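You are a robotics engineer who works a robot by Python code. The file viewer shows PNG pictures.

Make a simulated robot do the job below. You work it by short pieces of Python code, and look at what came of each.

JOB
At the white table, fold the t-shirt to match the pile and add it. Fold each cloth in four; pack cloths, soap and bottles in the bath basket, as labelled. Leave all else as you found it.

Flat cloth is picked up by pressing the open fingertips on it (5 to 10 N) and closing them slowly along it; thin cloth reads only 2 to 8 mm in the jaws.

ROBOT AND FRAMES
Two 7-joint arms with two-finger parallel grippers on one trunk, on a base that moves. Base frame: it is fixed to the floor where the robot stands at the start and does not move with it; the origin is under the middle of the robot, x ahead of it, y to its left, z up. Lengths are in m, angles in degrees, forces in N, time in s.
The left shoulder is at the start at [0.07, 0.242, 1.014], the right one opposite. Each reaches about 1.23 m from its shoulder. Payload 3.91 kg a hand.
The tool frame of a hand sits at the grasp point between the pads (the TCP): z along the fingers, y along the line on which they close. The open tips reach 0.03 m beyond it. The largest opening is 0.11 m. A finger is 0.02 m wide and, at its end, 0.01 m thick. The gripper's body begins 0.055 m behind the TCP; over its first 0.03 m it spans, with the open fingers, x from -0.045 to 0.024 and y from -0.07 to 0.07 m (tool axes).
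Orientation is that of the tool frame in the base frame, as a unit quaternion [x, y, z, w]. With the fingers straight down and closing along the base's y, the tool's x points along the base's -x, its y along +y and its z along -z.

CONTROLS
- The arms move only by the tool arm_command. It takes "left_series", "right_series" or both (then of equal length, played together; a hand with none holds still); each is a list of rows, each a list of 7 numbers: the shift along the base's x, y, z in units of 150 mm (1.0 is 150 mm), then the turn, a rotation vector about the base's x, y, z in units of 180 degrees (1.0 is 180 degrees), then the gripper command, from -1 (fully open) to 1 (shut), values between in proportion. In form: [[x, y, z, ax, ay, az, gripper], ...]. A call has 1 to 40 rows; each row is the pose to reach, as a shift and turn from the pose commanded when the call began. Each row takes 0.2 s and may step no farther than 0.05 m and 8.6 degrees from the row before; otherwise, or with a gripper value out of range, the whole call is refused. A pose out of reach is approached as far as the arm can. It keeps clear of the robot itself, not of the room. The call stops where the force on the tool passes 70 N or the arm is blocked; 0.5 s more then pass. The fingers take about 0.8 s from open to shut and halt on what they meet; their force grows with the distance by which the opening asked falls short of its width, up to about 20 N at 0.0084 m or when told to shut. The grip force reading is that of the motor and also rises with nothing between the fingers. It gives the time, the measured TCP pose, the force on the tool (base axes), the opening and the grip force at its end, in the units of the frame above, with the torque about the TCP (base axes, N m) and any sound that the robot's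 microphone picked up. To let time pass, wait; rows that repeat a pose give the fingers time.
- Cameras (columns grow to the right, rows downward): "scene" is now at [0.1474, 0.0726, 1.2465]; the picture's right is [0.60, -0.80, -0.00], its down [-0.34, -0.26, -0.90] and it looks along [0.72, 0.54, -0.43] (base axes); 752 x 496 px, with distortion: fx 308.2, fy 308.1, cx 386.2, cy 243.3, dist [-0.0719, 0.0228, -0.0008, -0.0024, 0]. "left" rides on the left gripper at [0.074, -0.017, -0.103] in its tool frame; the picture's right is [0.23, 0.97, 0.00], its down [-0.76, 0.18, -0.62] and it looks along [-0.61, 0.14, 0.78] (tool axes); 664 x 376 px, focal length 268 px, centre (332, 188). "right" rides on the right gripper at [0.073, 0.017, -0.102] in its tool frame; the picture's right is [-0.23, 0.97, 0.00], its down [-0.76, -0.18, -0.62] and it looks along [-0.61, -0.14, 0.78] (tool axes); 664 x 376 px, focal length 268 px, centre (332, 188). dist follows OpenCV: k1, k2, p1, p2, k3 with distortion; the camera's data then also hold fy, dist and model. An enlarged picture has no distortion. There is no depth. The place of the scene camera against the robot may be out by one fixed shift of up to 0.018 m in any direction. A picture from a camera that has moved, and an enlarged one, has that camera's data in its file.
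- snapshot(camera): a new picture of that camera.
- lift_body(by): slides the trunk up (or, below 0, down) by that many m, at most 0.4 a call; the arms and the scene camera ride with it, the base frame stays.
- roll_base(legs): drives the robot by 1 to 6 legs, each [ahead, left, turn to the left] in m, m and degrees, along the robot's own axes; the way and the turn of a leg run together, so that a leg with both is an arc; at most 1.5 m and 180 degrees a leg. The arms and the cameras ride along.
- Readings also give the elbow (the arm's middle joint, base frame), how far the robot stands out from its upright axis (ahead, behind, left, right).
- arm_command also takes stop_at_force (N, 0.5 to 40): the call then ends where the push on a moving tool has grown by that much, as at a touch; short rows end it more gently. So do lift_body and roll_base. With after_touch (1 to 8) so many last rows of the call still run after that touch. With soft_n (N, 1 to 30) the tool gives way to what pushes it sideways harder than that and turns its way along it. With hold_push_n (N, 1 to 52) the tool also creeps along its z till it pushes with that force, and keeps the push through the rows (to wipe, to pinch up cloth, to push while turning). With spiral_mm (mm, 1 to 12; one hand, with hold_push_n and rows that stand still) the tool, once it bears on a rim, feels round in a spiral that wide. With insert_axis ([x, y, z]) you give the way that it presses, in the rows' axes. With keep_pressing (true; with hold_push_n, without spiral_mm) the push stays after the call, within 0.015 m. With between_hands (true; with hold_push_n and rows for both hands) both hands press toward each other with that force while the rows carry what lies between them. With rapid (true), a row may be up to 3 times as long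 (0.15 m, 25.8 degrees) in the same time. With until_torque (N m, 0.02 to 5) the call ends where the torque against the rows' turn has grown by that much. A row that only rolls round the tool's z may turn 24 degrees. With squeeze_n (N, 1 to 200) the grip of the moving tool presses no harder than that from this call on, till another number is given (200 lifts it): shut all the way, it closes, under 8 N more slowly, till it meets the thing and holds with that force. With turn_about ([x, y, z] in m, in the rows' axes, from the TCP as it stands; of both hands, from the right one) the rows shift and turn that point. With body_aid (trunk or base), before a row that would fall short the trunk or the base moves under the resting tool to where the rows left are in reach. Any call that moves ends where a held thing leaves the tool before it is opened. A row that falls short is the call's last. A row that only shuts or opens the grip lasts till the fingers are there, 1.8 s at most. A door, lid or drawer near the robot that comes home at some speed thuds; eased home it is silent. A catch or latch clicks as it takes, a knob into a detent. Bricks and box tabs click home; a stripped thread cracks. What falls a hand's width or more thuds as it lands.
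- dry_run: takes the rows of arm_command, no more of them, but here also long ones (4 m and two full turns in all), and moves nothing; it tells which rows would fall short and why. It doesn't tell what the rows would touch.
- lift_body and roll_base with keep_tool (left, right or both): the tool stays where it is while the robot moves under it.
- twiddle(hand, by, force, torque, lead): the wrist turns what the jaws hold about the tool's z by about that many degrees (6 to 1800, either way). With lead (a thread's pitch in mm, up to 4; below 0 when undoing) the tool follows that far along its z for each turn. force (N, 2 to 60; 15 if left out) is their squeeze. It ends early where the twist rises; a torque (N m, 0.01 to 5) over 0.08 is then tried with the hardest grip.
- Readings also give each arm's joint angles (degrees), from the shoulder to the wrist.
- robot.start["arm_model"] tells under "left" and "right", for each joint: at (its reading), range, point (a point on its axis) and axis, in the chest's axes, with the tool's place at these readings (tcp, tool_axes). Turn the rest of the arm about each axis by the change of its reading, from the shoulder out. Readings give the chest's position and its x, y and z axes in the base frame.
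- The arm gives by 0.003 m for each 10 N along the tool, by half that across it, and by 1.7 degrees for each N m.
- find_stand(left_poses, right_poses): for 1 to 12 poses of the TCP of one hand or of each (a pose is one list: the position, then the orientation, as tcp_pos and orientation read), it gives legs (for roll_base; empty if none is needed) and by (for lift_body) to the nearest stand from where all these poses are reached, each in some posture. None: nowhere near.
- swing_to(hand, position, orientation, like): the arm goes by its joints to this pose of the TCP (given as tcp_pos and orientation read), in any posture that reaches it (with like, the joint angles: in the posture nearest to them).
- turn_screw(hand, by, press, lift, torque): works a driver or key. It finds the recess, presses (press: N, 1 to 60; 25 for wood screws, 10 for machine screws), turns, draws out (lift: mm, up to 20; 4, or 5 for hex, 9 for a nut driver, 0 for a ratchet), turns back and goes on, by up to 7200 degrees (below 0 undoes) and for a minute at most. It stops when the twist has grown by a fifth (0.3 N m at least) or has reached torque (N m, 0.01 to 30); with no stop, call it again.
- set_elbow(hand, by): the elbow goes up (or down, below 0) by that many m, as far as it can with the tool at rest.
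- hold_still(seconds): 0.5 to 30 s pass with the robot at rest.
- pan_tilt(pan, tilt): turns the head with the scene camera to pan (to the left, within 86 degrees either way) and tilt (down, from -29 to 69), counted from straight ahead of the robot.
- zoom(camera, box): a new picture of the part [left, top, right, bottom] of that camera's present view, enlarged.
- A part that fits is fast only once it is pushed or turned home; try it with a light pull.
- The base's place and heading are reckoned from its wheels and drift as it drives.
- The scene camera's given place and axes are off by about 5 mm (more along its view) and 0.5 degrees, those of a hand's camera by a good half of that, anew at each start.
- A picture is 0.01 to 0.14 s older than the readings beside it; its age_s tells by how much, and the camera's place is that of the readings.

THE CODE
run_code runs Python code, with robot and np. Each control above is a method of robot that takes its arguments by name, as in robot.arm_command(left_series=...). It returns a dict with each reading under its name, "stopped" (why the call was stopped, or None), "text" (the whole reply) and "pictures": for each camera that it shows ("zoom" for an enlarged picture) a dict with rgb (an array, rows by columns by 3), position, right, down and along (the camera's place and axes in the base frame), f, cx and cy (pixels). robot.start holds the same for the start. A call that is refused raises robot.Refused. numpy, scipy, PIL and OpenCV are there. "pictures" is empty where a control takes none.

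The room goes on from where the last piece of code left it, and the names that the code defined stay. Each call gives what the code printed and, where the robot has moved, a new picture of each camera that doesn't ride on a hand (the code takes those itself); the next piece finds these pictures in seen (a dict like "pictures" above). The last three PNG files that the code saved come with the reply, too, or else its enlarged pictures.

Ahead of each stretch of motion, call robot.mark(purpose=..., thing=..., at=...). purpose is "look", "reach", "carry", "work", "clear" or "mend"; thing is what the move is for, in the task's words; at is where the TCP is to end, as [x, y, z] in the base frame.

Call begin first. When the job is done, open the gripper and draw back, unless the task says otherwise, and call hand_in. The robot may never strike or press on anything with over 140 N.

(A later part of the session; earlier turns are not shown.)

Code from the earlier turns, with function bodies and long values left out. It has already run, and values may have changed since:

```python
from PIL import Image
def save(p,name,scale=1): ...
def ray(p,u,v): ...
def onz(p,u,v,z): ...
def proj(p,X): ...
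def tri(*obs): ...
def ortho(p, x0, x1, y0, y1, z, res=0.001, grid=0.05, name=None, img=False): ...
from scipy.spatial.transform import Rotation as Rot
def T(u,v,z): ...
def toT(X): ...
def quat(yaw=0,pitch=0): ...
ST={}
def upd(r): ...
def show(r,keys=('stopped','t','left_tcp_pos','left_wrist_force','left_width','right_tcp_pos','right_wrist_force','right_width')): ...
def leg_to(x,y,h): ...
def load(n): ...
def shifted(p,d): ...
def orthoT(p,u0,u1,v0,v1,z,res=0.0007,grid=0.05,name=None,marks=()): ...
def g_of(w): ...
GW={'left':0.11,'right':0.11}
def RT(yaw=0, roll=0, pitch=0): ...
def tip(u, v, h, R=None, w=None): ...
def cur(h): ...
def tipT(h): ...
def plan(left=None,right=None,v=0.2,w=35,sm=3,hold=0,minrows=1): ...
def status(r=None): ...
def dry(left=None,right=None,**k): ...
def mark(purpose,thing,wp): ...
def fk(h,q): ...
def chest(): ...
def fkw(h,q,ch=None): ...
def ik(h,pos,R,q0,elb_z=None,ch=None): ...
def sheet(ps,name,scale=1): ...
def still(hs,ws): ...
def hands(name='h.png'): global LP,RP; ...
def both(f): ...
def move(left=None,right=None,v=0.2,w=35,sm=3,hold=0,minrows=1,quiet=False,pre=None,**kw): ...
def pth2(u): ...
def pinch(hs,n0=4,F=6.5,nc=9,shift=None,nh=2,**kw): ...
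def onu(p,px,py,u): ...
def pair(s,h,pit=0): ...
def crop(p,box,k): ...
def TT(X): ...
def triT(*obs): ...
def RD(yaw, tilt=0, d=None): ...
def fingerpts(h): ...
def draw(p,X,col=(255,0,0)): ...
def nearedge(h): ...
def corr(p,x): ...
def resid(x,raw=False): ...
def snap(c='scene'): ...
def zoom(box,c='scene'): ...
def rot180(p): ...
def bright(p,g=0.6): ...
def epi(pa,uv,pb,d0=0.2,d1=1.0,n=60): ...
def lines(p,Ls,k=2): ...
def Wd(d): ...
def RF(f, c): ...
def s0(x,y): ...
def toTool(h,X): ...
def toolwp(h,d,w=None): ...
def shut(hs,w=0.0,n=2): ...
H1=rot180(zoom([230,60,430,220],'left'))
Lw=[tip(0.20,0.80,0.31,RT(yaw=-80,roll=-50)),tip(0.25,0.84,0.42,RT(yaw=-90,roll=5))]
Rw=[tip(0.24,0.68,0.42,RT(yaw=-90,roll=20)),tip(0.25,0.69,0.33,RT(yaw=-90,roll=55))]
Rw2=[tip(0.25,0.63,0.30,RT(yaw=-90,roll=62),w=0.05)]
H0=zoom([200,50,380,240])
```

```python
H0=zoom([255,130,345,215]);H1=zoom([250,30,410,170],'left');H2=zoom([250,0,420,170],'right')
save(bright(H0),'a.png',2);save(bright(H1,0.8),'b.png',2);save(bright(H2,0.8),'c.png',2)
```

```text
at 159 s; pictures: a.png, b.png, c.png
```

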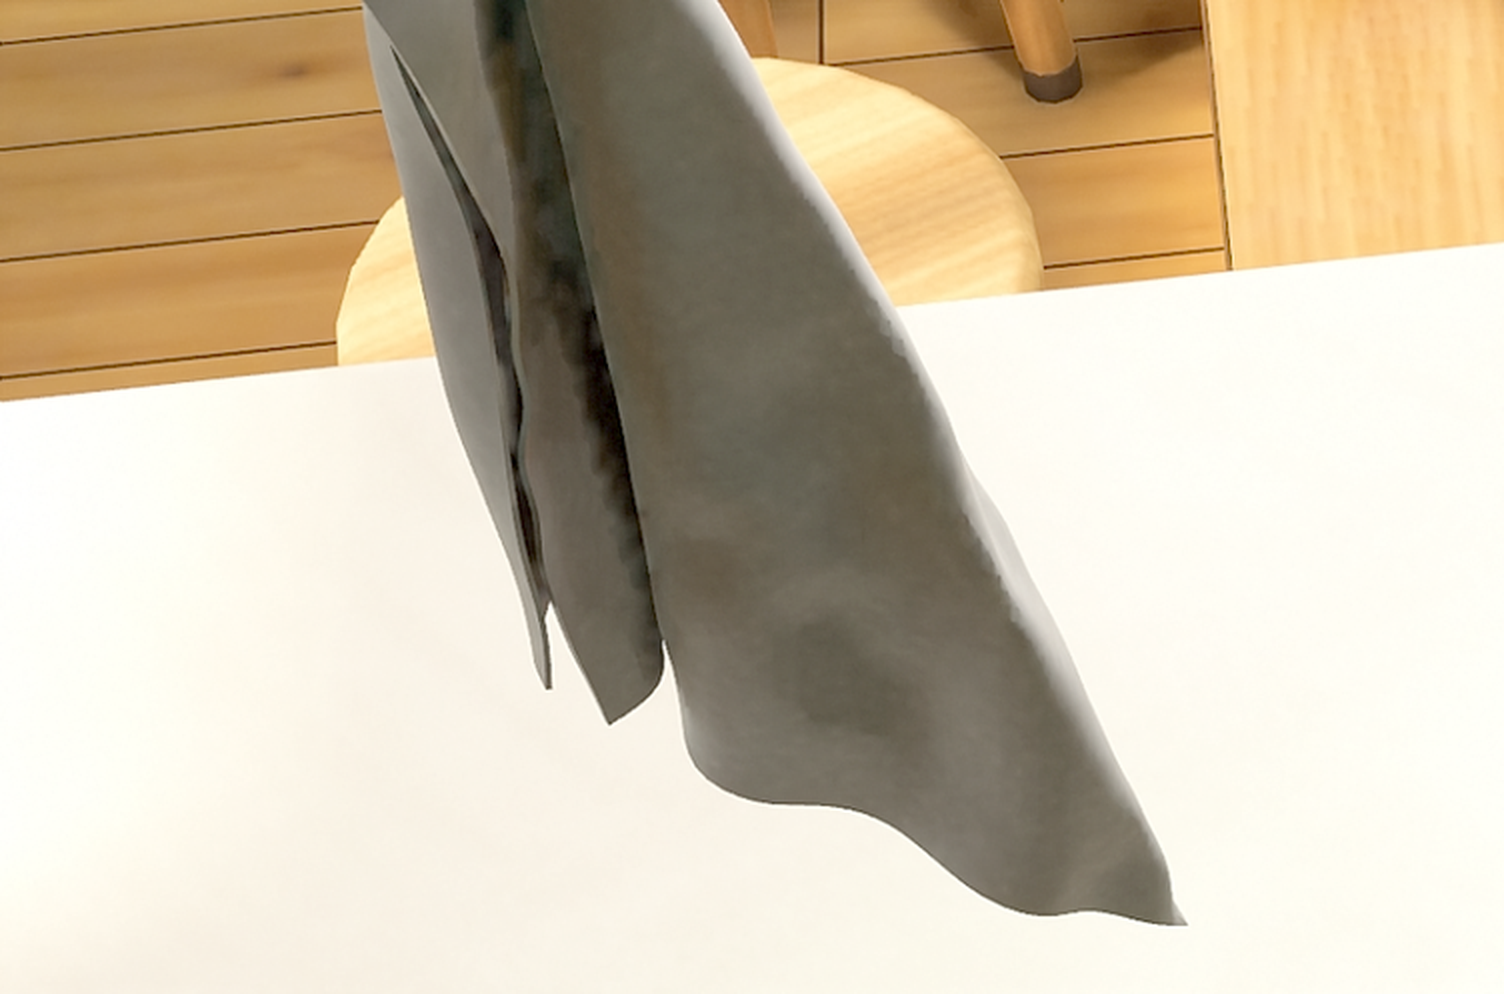

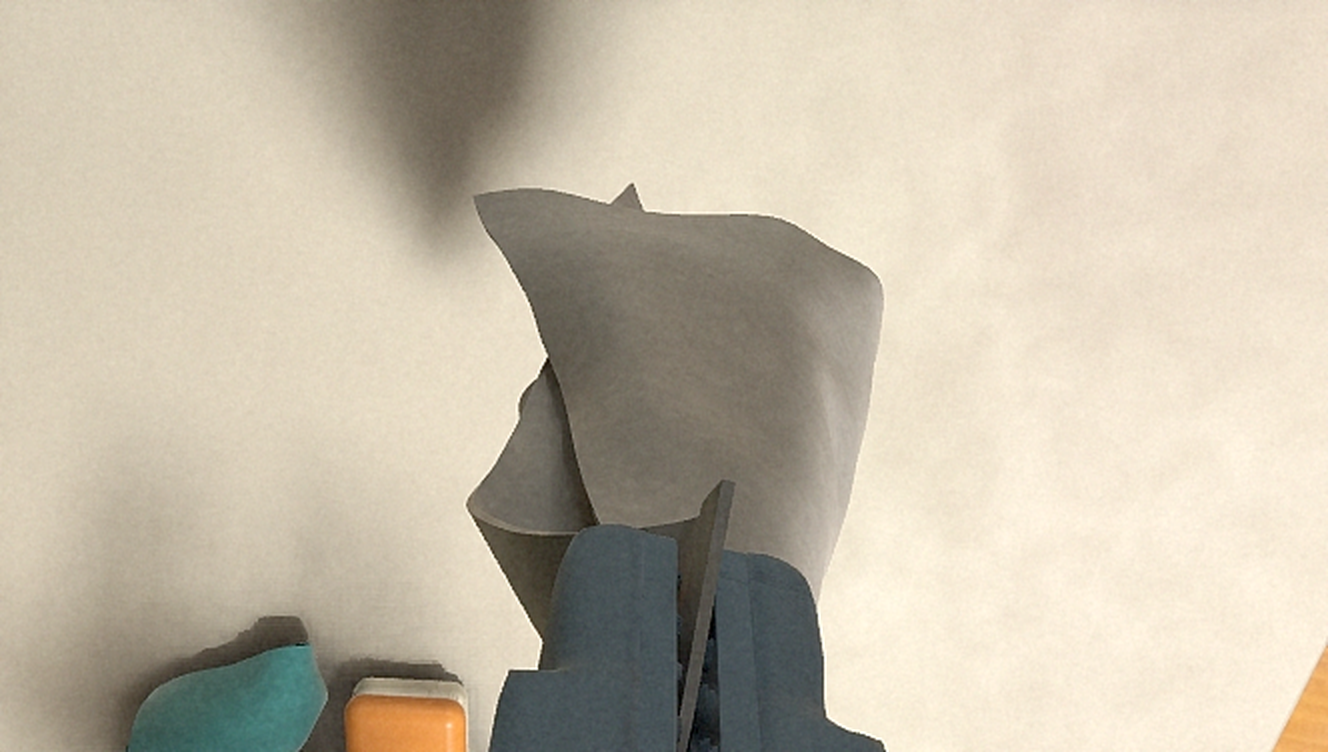

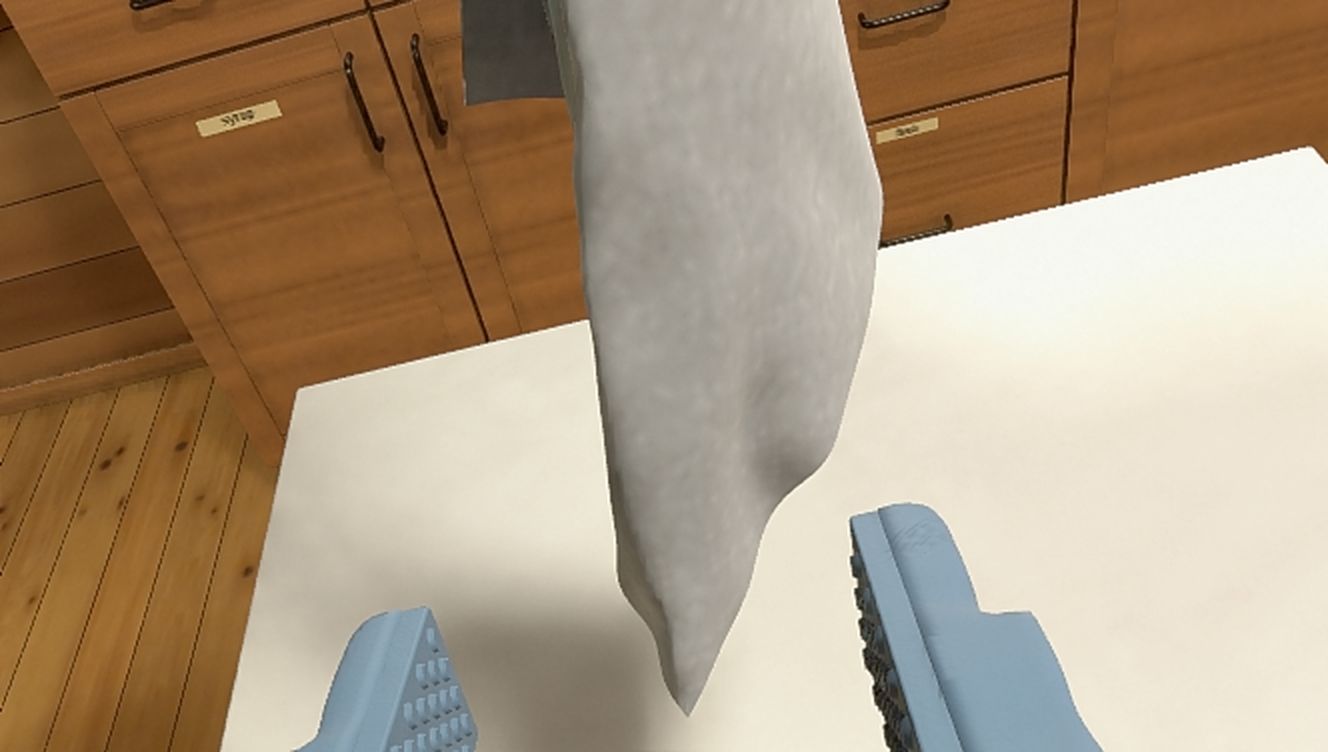

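```python
print('Q1',triT((H0,548/2,689/2),(H1,474/2,196/2),(H2,466/2,105/2)))
print('Q2',triT((H0,610/2,724/2),(H1,633/2,183/2)))
print('diag',triT((H0,1187/2,925/2),(H2,689/2,716/2)))
pts=[(466,105),(464,50),(463,3),(510,100),(560,98)]
Ls=[epi(H2,(a_/2,b_/2),H0,0.2,0.45) for a_,b_ in pts]
Image.fromarray(lines(bright(H1,0.8),Ls)).save('a.png');Image.fromarray(lines(bright(H0),Ls)).save('b.png')
```

```text
Q1 (array([0.2111, 0.8414, 0.2369]), [0.0005, 0.0002, 0.0005])
Q2 (array([0.2436, 0.8441, 0.1907]), [0.0003, 0.0003])
diag (array([0.2365, 0.7406, 0.115 ]), [0.0005, 0.0005])
at 159 s; pictures: a.png, b.png
```

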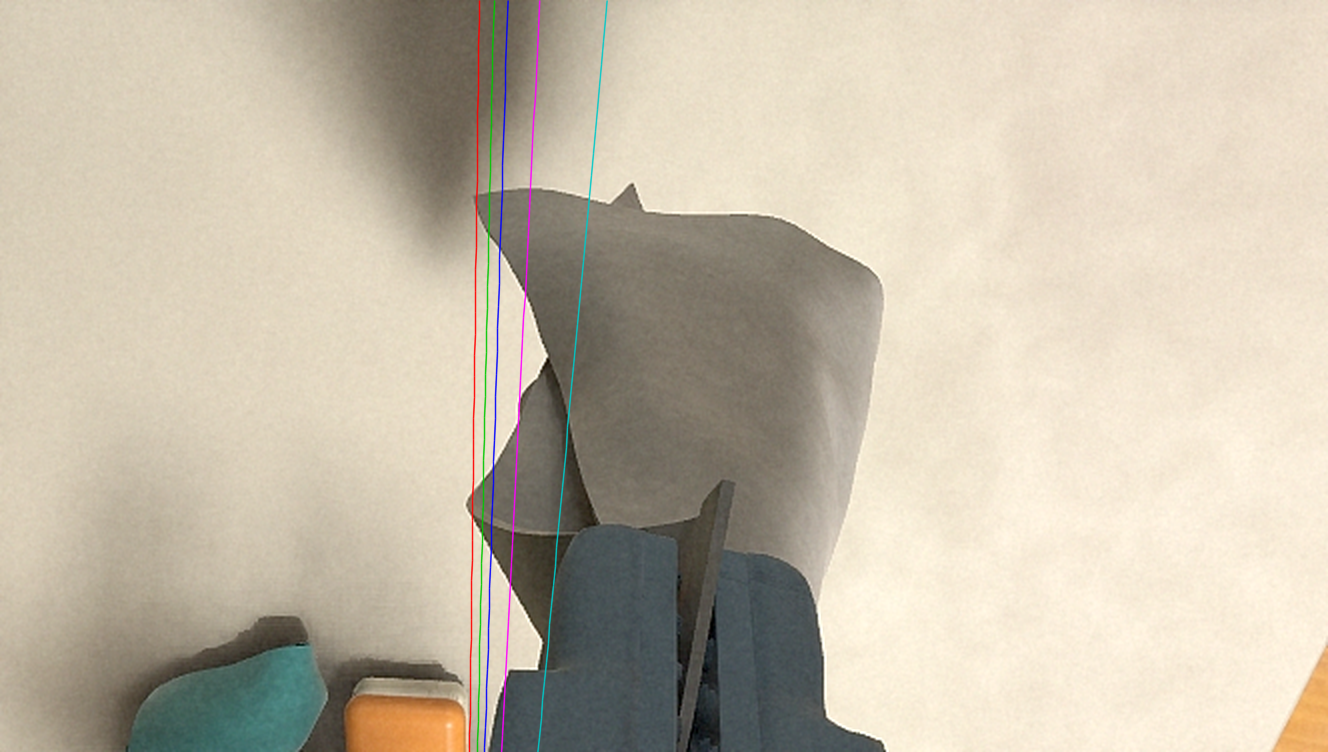

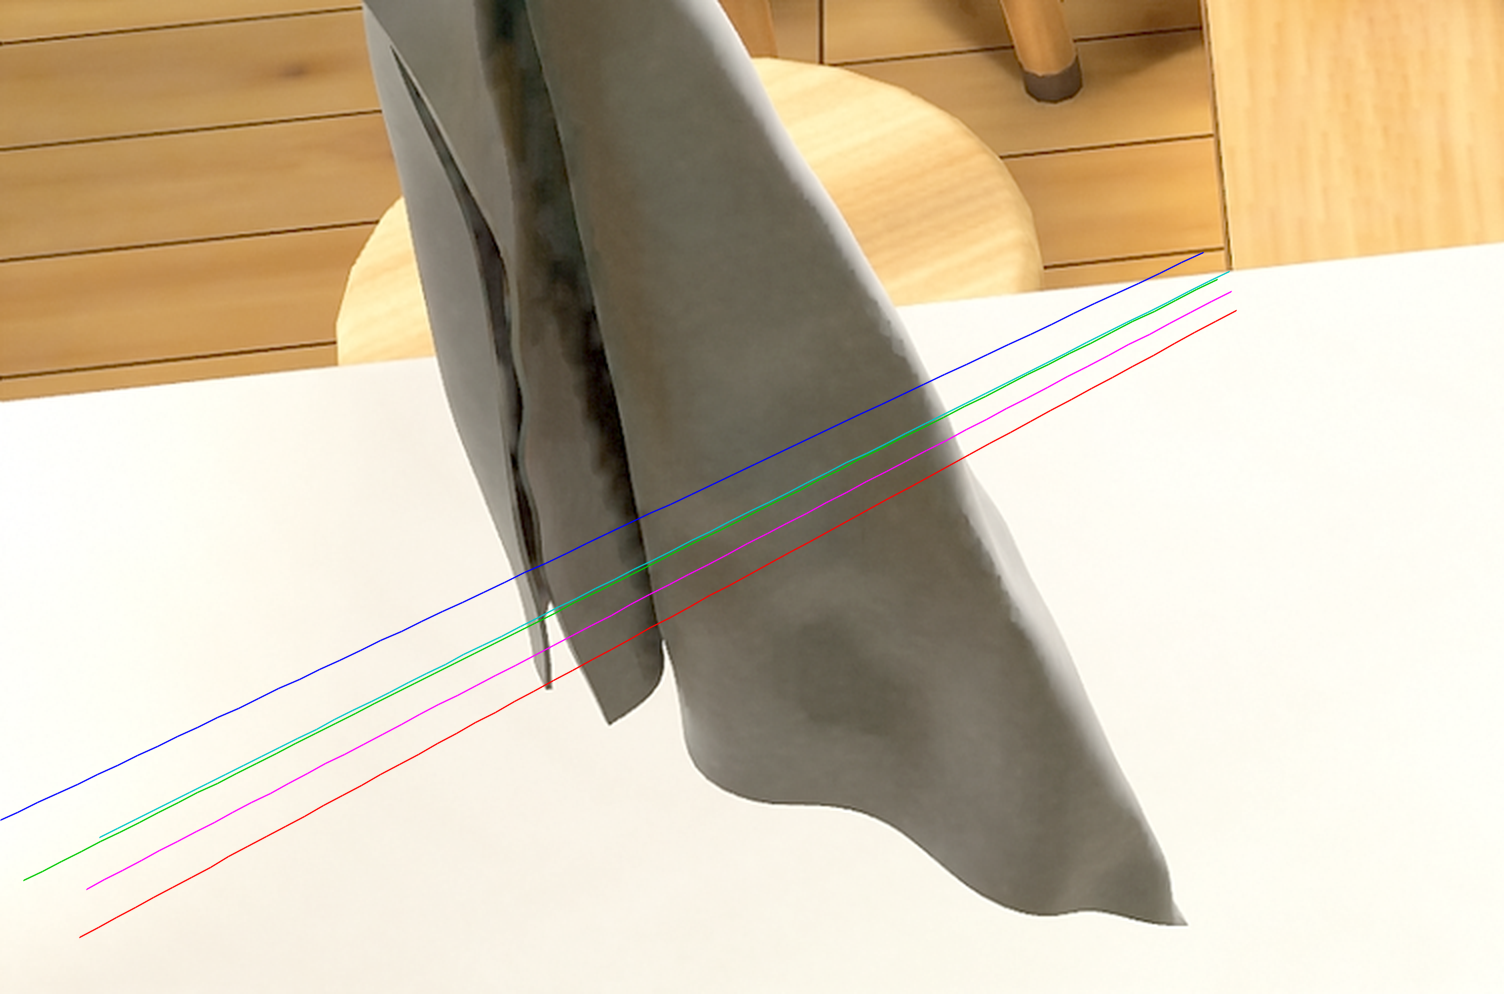

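```python
for yaw,pit in [(-180,65),(-170,70),(-190,65)]:
    wp=[tip(0.32,0.84,0.42,RT(yaw=yaw,pitch=pit))]
    print(ik('left',wp[0][0],wp[0][1],np.array([60,45,-70,120,60,-50,-90.]),1.2));dry(wp,None,w=30)
```

```text
(array([  71.,   50.,  -74.,  136.,   18.,  -88., -101.]), 0.0, 0.0, array([0.03, 1.33, 1.2 ]))
20 rows: every row is in reach
(array([ 71.,  51., -77., 137.,  11., -87., -89.]), 0.0, 0.0, array([0.03, 1.33, 1.2 ]))
19 rows: every row is in reach
(array([  71.,   50.,  -74.,  136.,   18.,  -88., -111.]), 0.0, 0.0, array([0.03, 1.33, 1.2 ]))
21 rows: every row is in reach
at 159 s; pictures: scene
```

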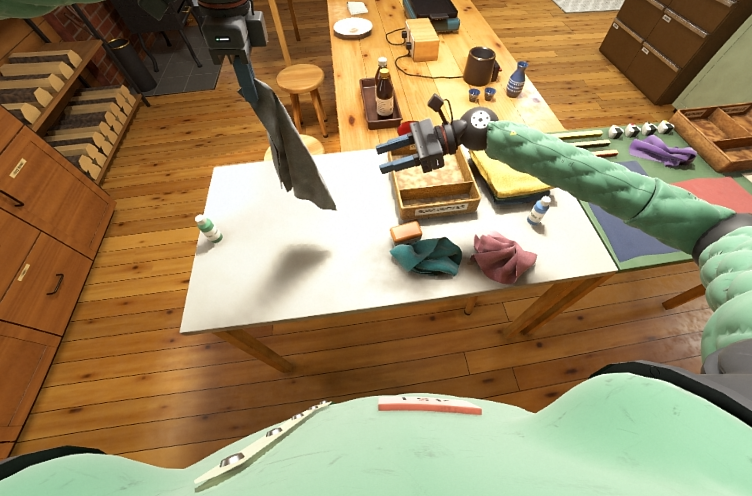

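```python
wp=[tip(0.32,0.84,0.42,RT(yaw=-180,pitch=72))]
mark('work','grey cloth',wp[-1])
r=move(wp,None,w=32,sm=4,hold=4)
H0=zoom([215,60,365,210]);H2=zoom([250,0,480,190],'right')
save(bright(H0),'a.png',2);save(bright(H2,0.8),'c.png',2)
```

```text
left tip [0.3196 0.8402 0.4201] F [-0.2, 0.3, 0.2] w 0.0022 gf 19.6 q [106.1, 47.8, -116.0, 137.6, 13.3, -83.1, -73.9] elb [0.05 1.32 1.4 ]
right tip [0.2502 0.6299 0.2495] F [0.6, 4.2, -1.2] w 0.0504 gf 0.1 q [39.7, 52.1, -54.9, 114.7, -57.0, 42.7, -66.3] elb [-0.09  0.05  1.05]
at 164 s; pictures: scene, a.png, c.png
```

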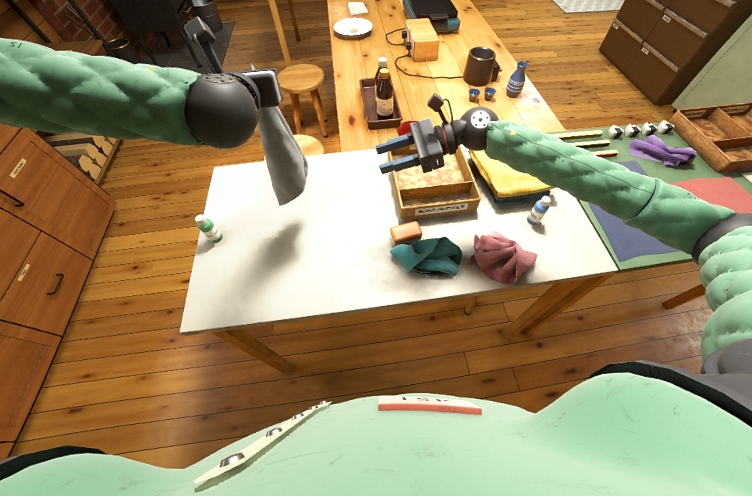

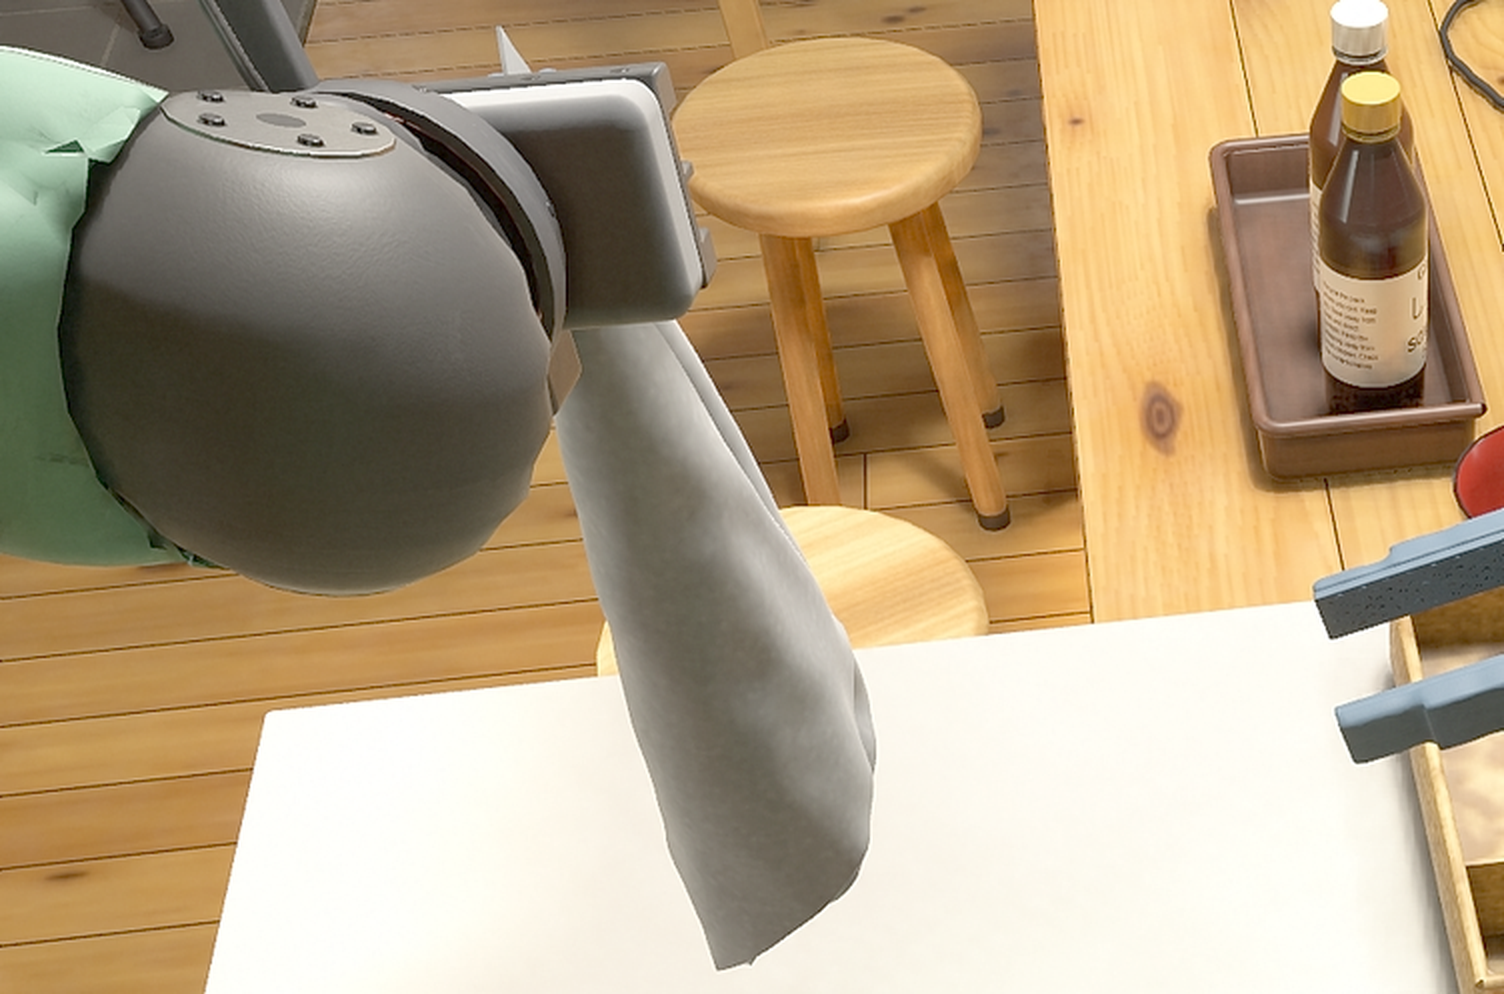

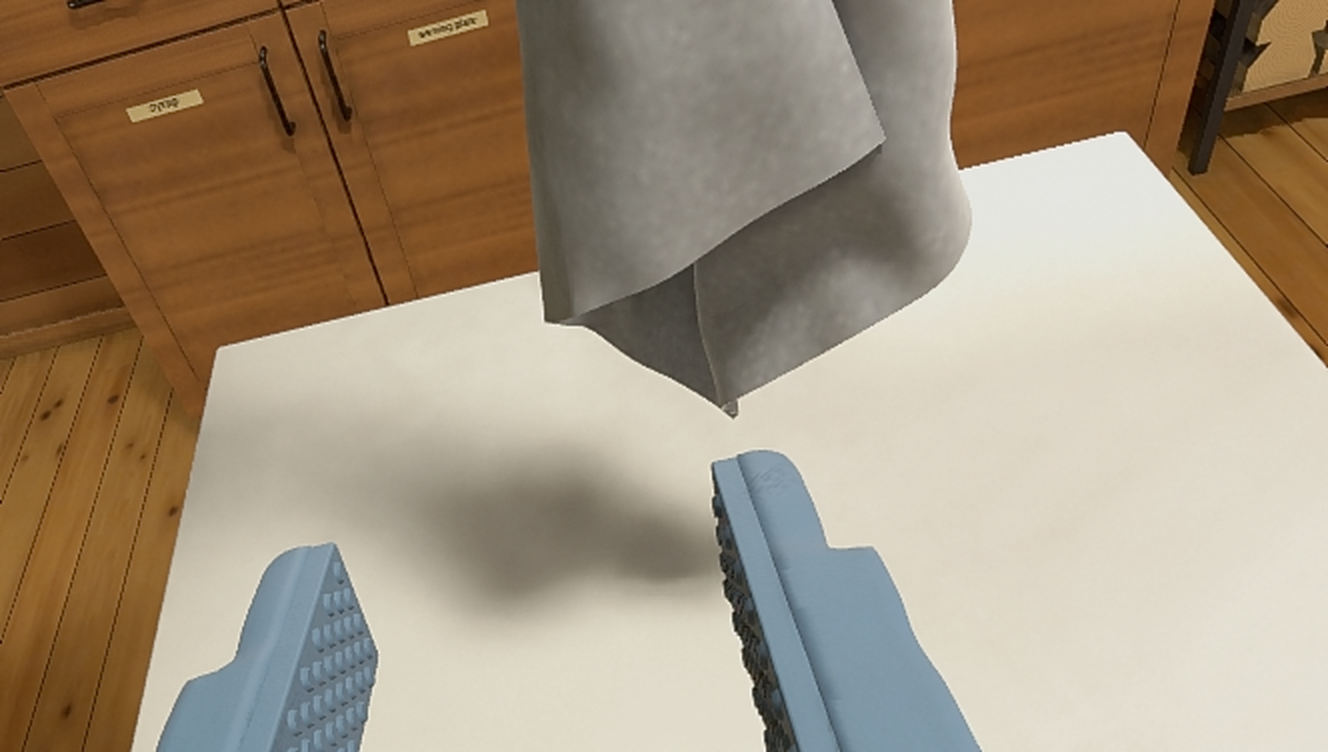

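```python
H1=snap('left');save(bright(H1,0.8),'a.png',2)
Image.fromarray(lines(bright(H0),[epi(H2,(a_/2,b_/2),H0,0.2,0.45) for a_,b_ in [(885,140),(835,5),(700,258),(546,321),(722,400)]])).save('b.png')
p,R=cur('left')
for a_ in (-60,-75,-90):
    Rn=Rot.from_euler('z',a_,degrees=True)*R
    wp=[tip(0.27,0.82,0.44,Rn)];print(ik('left',wp[0][0],Rn,np.array(ST['left_joint angles']),1.35));dry(wp,None,w=30)
```

```text
(array([ 102.,   68., -109.,  131.,   73.,   -9., -164.]), 0.0, 0.0, array([-0.09,  1.42,  1.35]))
12 rows: every row is in reach
(array([ 101.,   67., -108.,  124.,  -29.,   19.,  -66.]), 0.0, 0.0, array([-0.08,  1.42,  1.35]))
15 rows: every row is in reach
(array([ 100.,   63., -107.,  117.,  -17.,   37.,  -81.]), 0.0, 0.0, array([-0.05,  1.4 ,  1.35]))
17 rows: every row is in reach
at 167 s; pictures: scene, a.png, b.png
```

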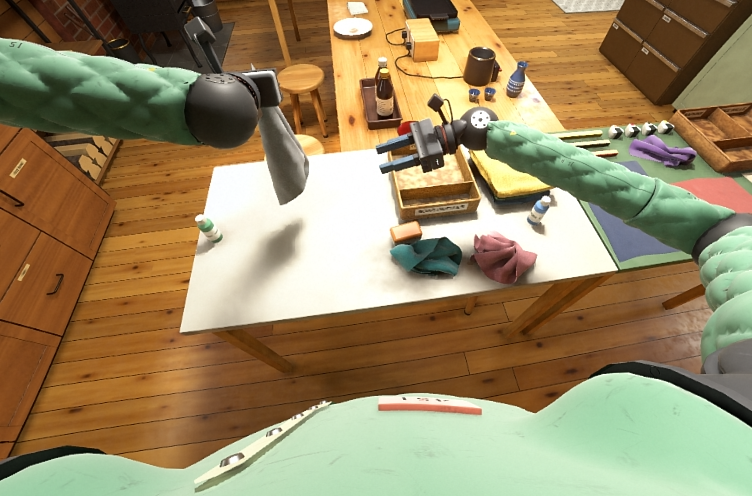

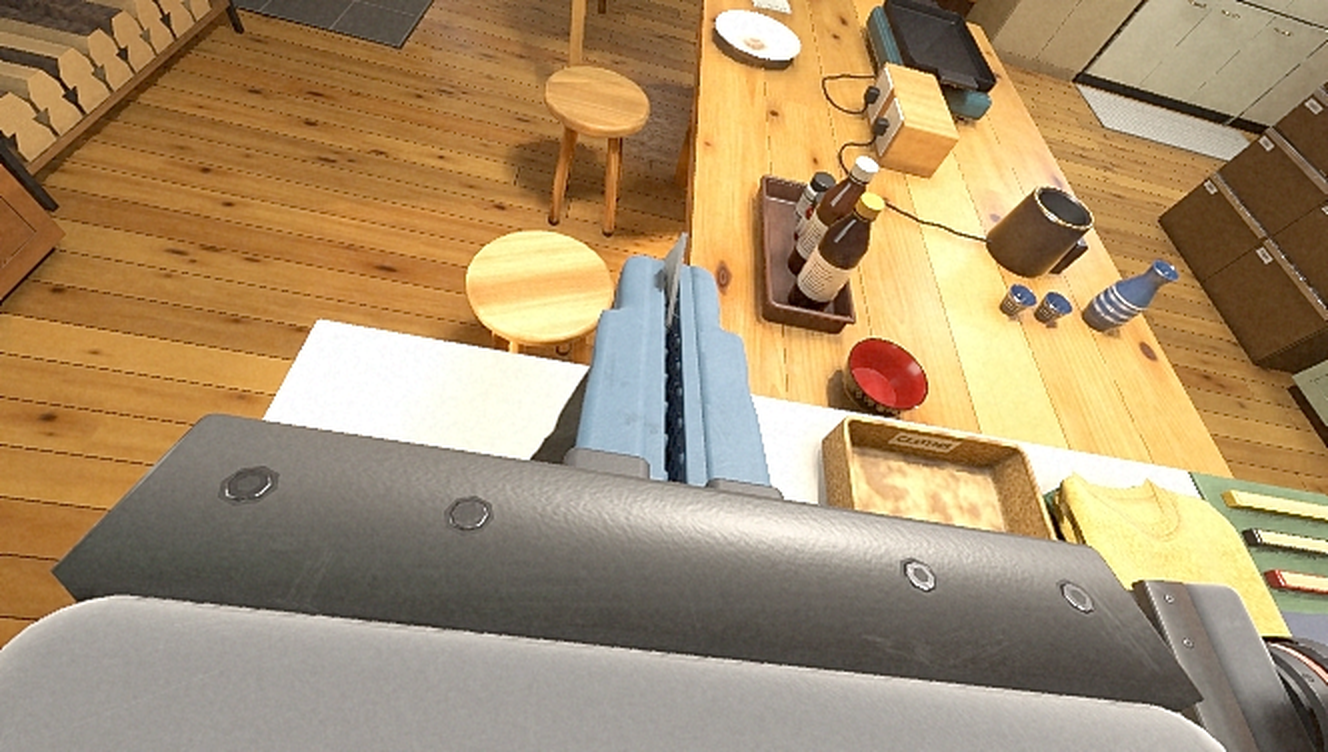

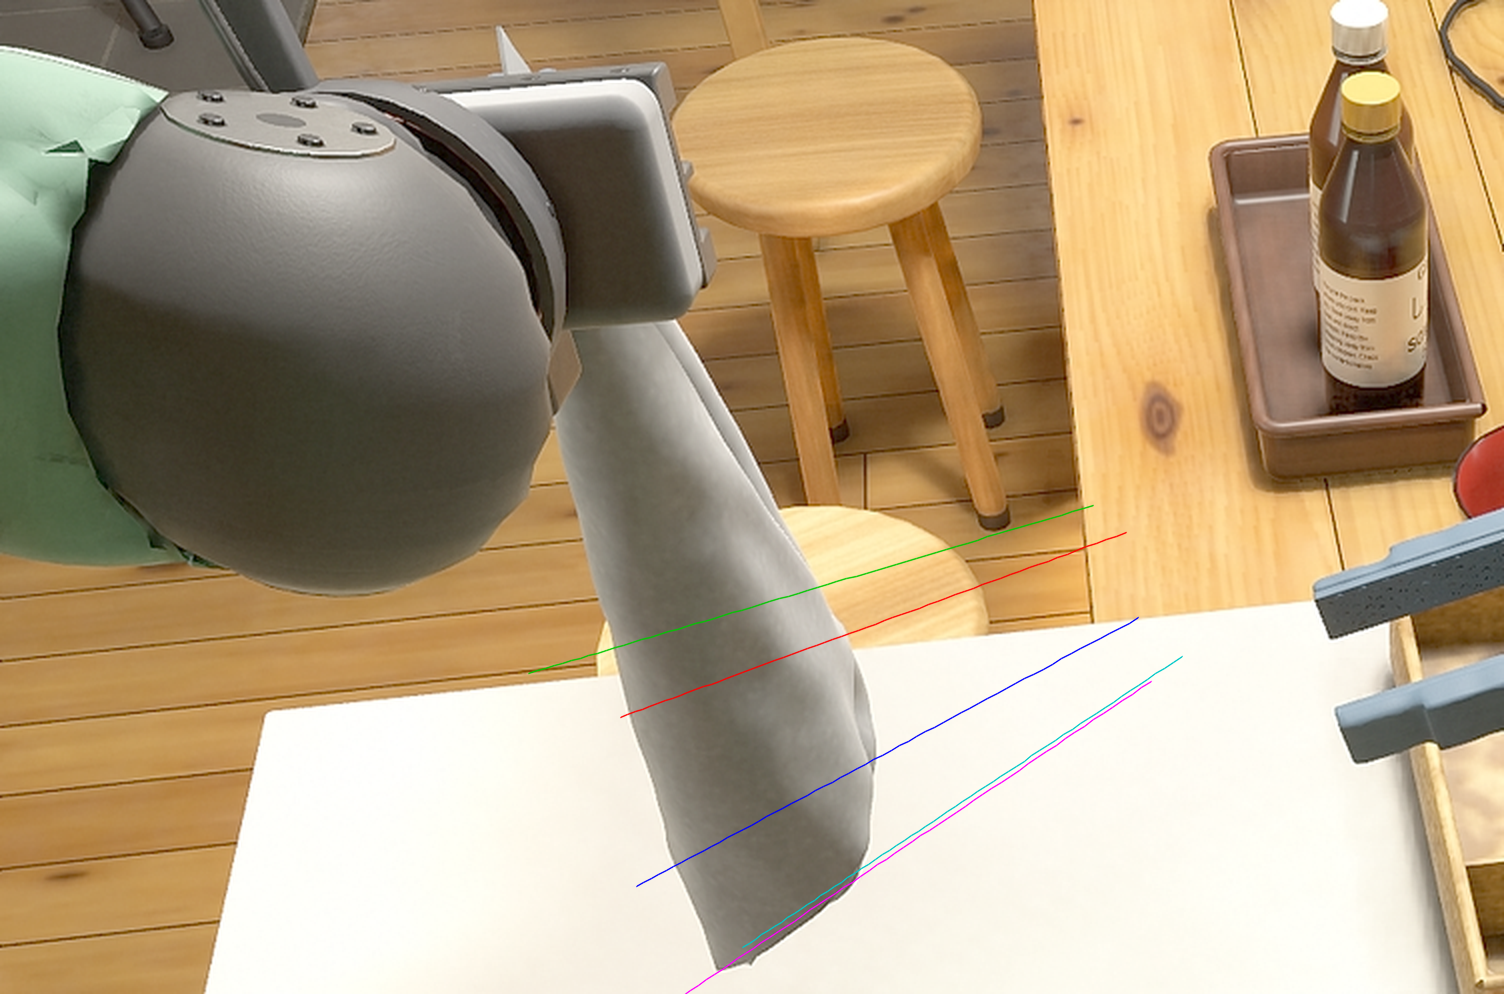

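```python
print(triT((H2,700/2,258/2),(H0,873/2,760/2)),triT((H2,546/2,321/2),(H0,720/2,968/2)),triT((H2,735/2,417/2),(H0,752/2,964/2)),triT((H2,620/2,303/2),(H0,860/2,860/2)))
p,R=cur('left');Pt=p+R.apply([0.021,0,0.018])
o,d=ray(H2,885/2,140/2)
for s in np.arange(0.28,0.40,0.02): X=o+s*d;print(TT(X),np.linalg.norm(X-Pt).round(3),proj(H0,X)*2)
Hf=snap('right');save(bright(crop(Hf,(230,0,480,200),4),0.8),'a.png')
```

```text
(array([0.2926, 0.7997, 0.1919]), [0.0001, 0.0001]) (array([0.2431, 0.8688, 0.1419]), [0.0003, 0.0003]) (array([0.3066, 0.8802, 0.0717]), [0.0022, 0.0022]) (array([0.2666, 0.8114, 0.173 ]), [0.0044, 0.0044])
[0.3318 0.7638 0.2302] 0.228 [[946.57384183 597.39900512]]
[0.3364 0.7811 0.2212] 0.231 [[904.56831389 612.73957315]]
[0.341  0.7984 0.2123] 0.237 [[863.5845808  627.70697808]]
[0.3457 0.8157 0.2034] 0.244 [[823.58580744 642.31467221]]
[0.3503 0.8329 0.1945] 0.252 [[784.53690822 656.57546893]]
[0.3549 0.8502 0.1855] 0.262 [[746.40444434 670.50158021]]
at 167 s; pictures: a.png
```

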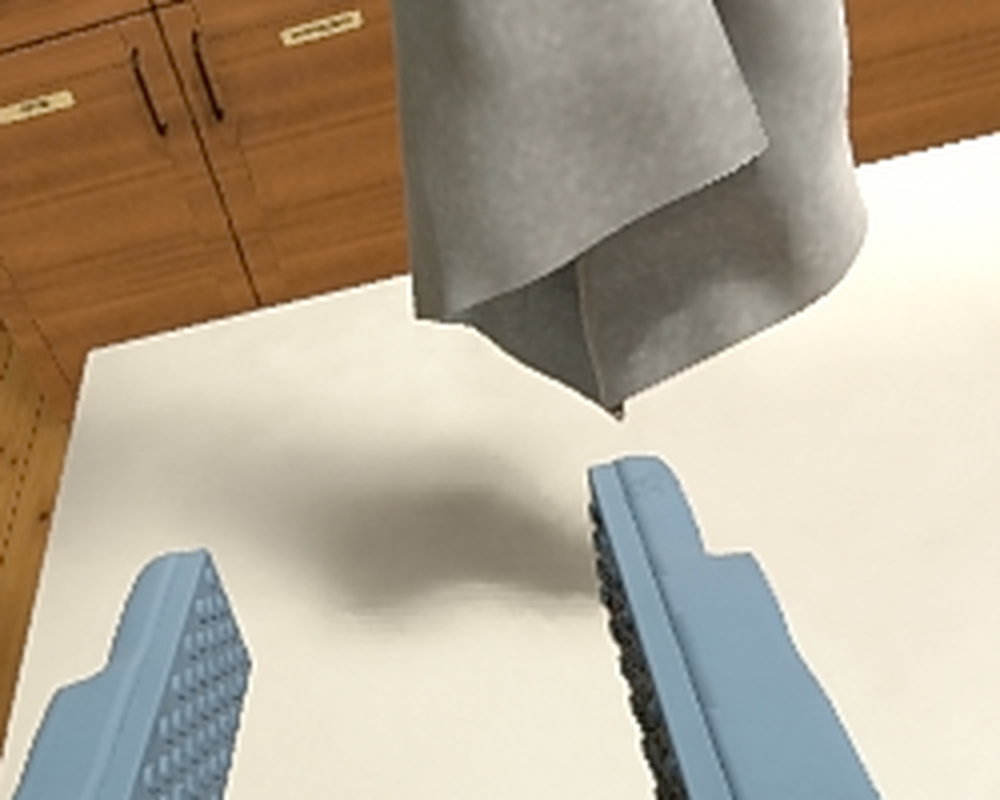

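```python
p,R=cur('left');Rn=Rot.from_euler('z',-90,degrees=True)*R
wp=[tip(0.27,0.82,0.44,Rn)]
mark('work','grey cloth',wp[-1])
r=move(wp,None,w=30,sm=4,hold=4)
H0=zoom([240,60,390,220]);H2=zoom([230,0,460,190],'right')
save(bright(H0),'a.png',2);save(bright(H2,0.8),'c.png',2)
```

```text
left tip [0.2703 0.8217 0.44  ] F [-0.3, 0.3, 0.2] w 0.0022 gf 19.6 q [116.8, 59.6, -127.2, 118.0, -0.3, 34.9, -96.0] elb [-0.05  1.39  1.43]
right tip [0.2503 0.6308 0.2495] F [0.5, 3.8, -0.8] w 0.0504 gf 0.0 q [39.7, 52.0, -54.9, 114.7, -57.0, 42.7, -66.3] elb [-0.09  0.05  1.05]
at 172 s; pictures: scene, a.png, c.png
```

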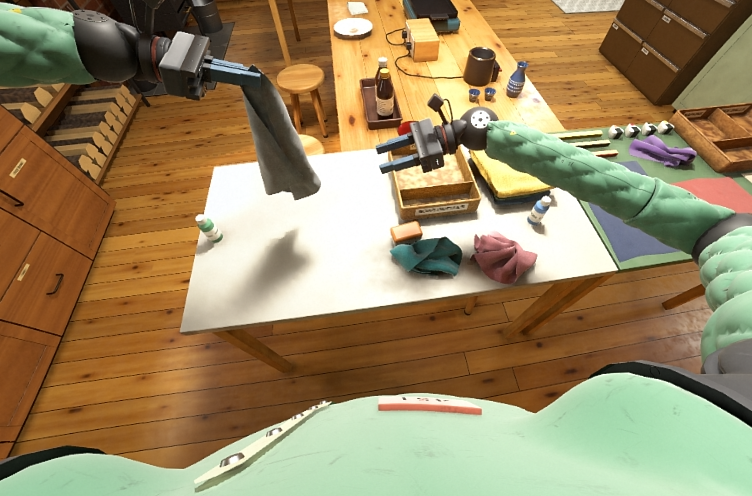

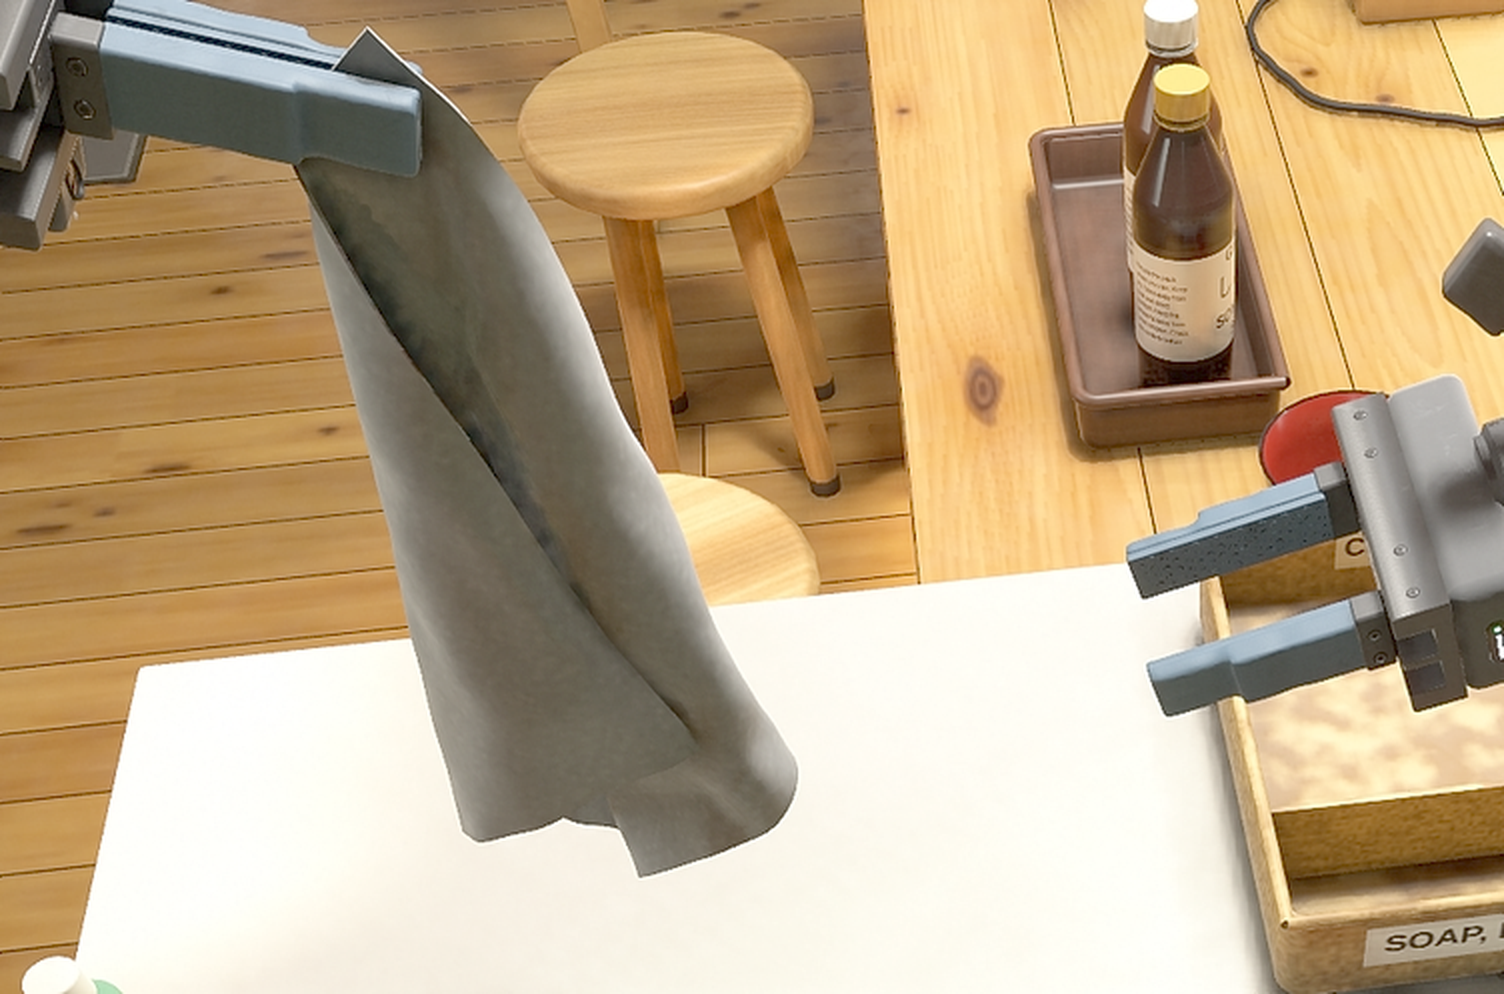

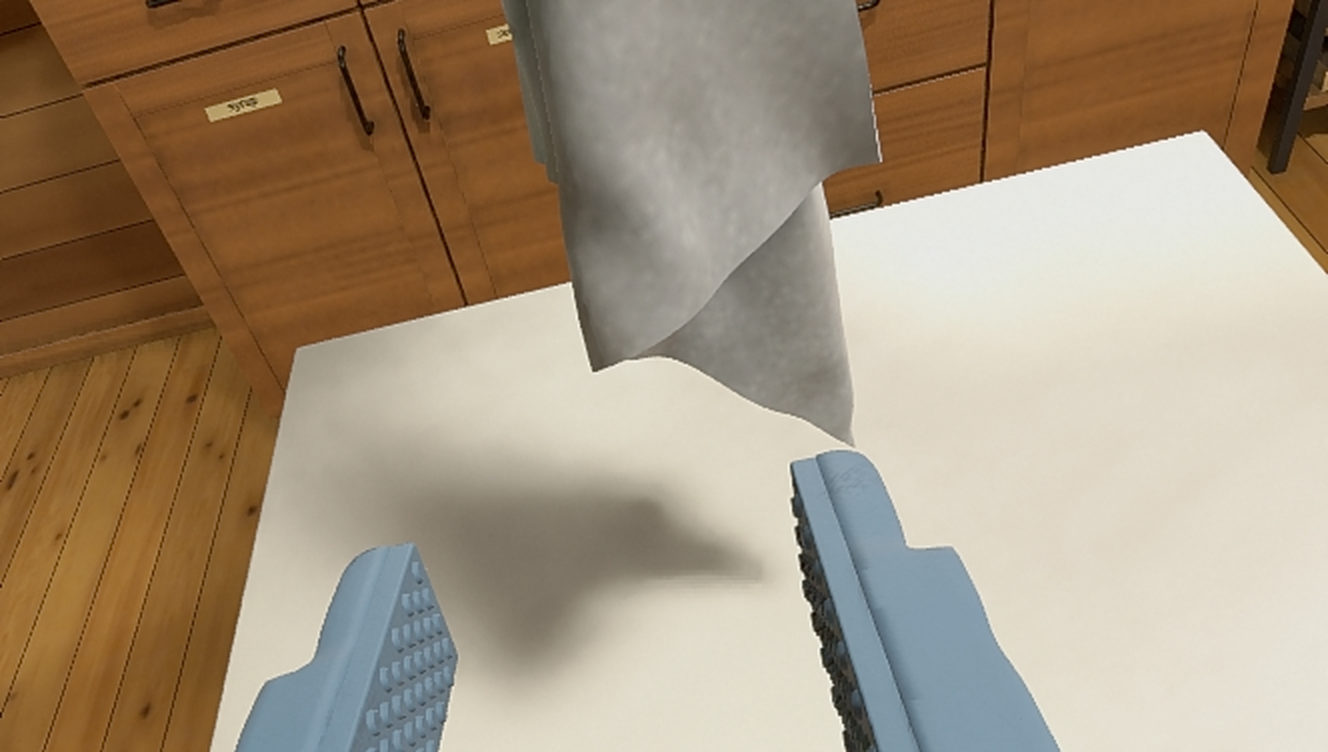

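```python
H0=zoom([275,150,335,205]);H2=zoom([290,0,370,70],'right')
Ls=[epi(H0,(a_,b_),H0,0.55,0.85) for a_,b_ in []]
save(bright(H0),'a.png',1.5);save(bright(H2,0.7),'c.png',2)
```

```text
at 172 s; pictures: a.png, c.png
```

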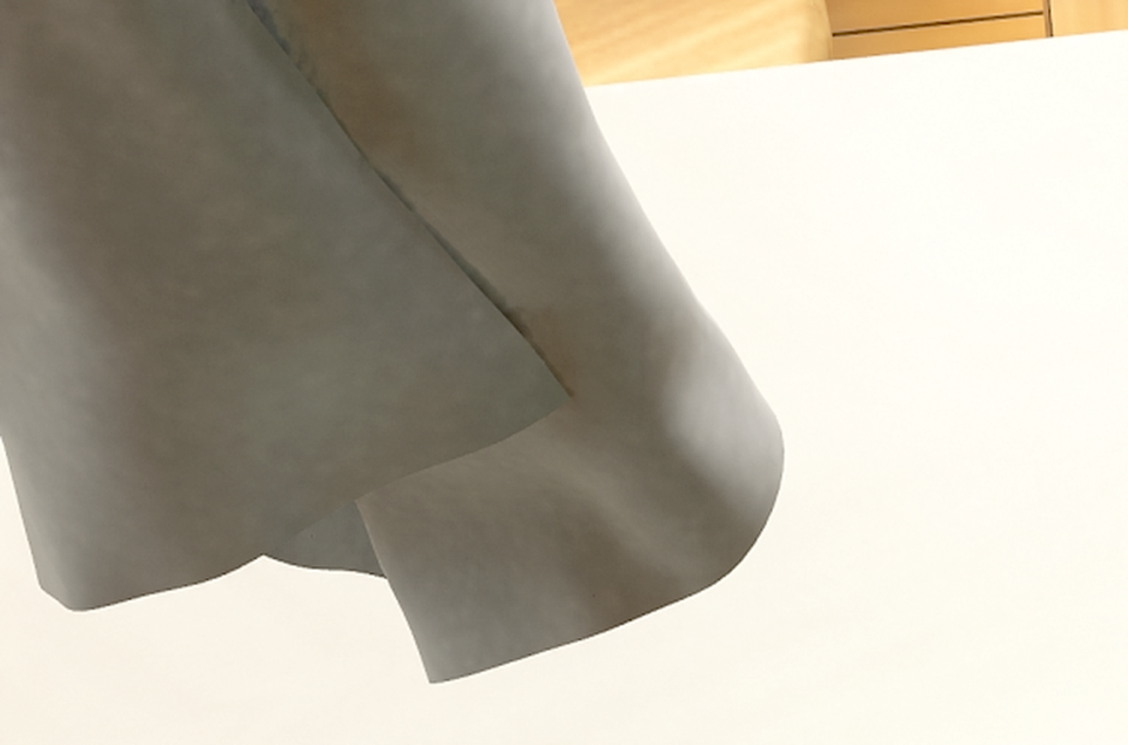

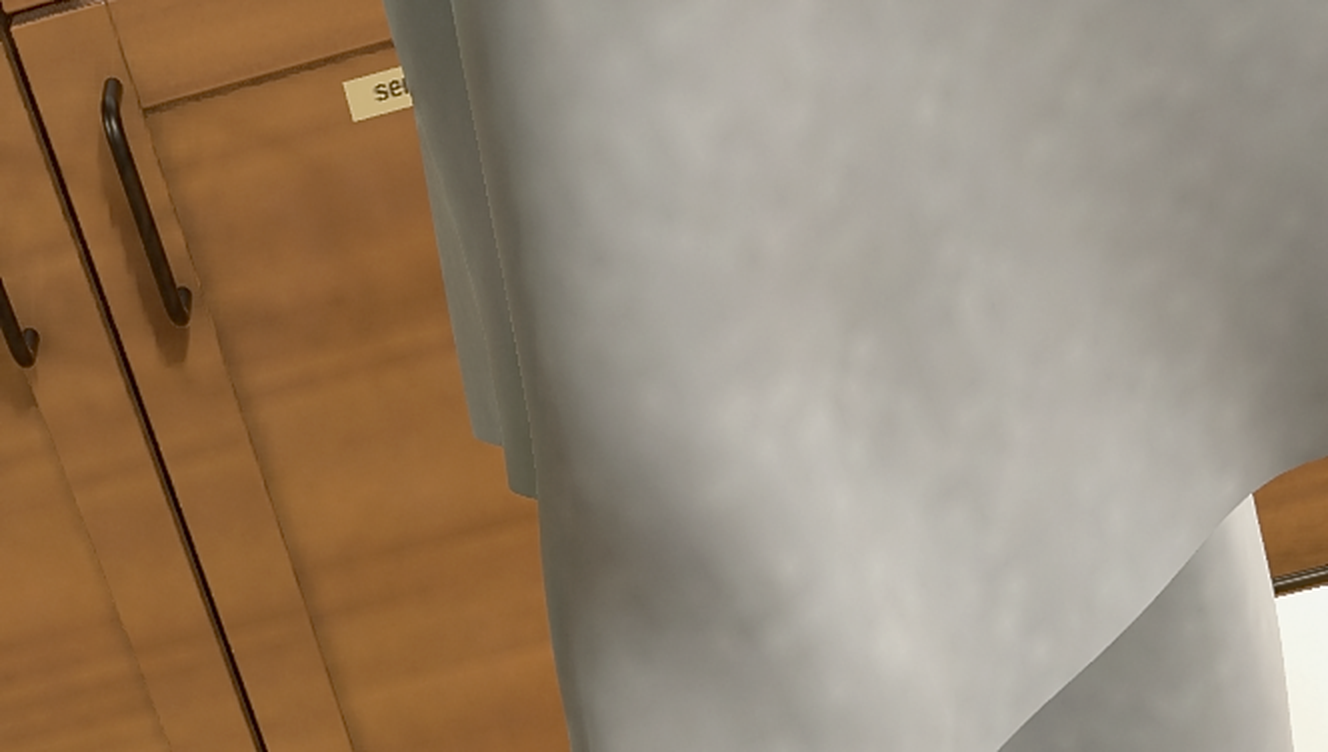

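```python
p,R=cur('left');Rn=Rot.from_euler('z',-55,degrees=True)*R
wp=[tip(0.24,0.83,0.44,Rn)]
Rr=RF((-0.45,0.87,-0.15),(0.87,0.45,0))
rw=[tip(0.345,0.66,0.235,Rr,w=0.05)]
dry(wp,rw,w=28)
print(ik('right',rw[0][0],Rr,np.array(ST['right_joint angles'])))
mark('reach','grey cloth',rw[-1])
r=move(wp,rw,w=28,sm=4,hold=4)
H0=zoom([240,60,390,220]);H2=zoom([230,0,460,190],'right')
save(bright(H0),'a.png',2);save(bright(H2,0.8),'c.png',2)
```

```text
12 rows: every row is in reach
(array([ 49.,  33., -55.,  84., -44.,  80., -84.]), 0.0, 0.0, array([0.03, 0.18, 1.01]))
left tip [0.2401 0.8298 0.4397] F [-0.2, 0.1, -0.3] w 0.0022 gf 20.2 q [110.3, 43.3, -122.2, 99.1, -6.9, 88.8, -110.3] elb [0.07 1.29 1.44]
right tip [0.3449 0.6594 0.2348] F [0.9, 4.0, -0.4] w 0.0504 gf 0.1 q [48.2, 34.0, -54.7, 85.5, -44.4, 79.1, -83.7] elb [0.03 0.18 1.02]
at 176 s; pictures: scene, a.png, c.png
```

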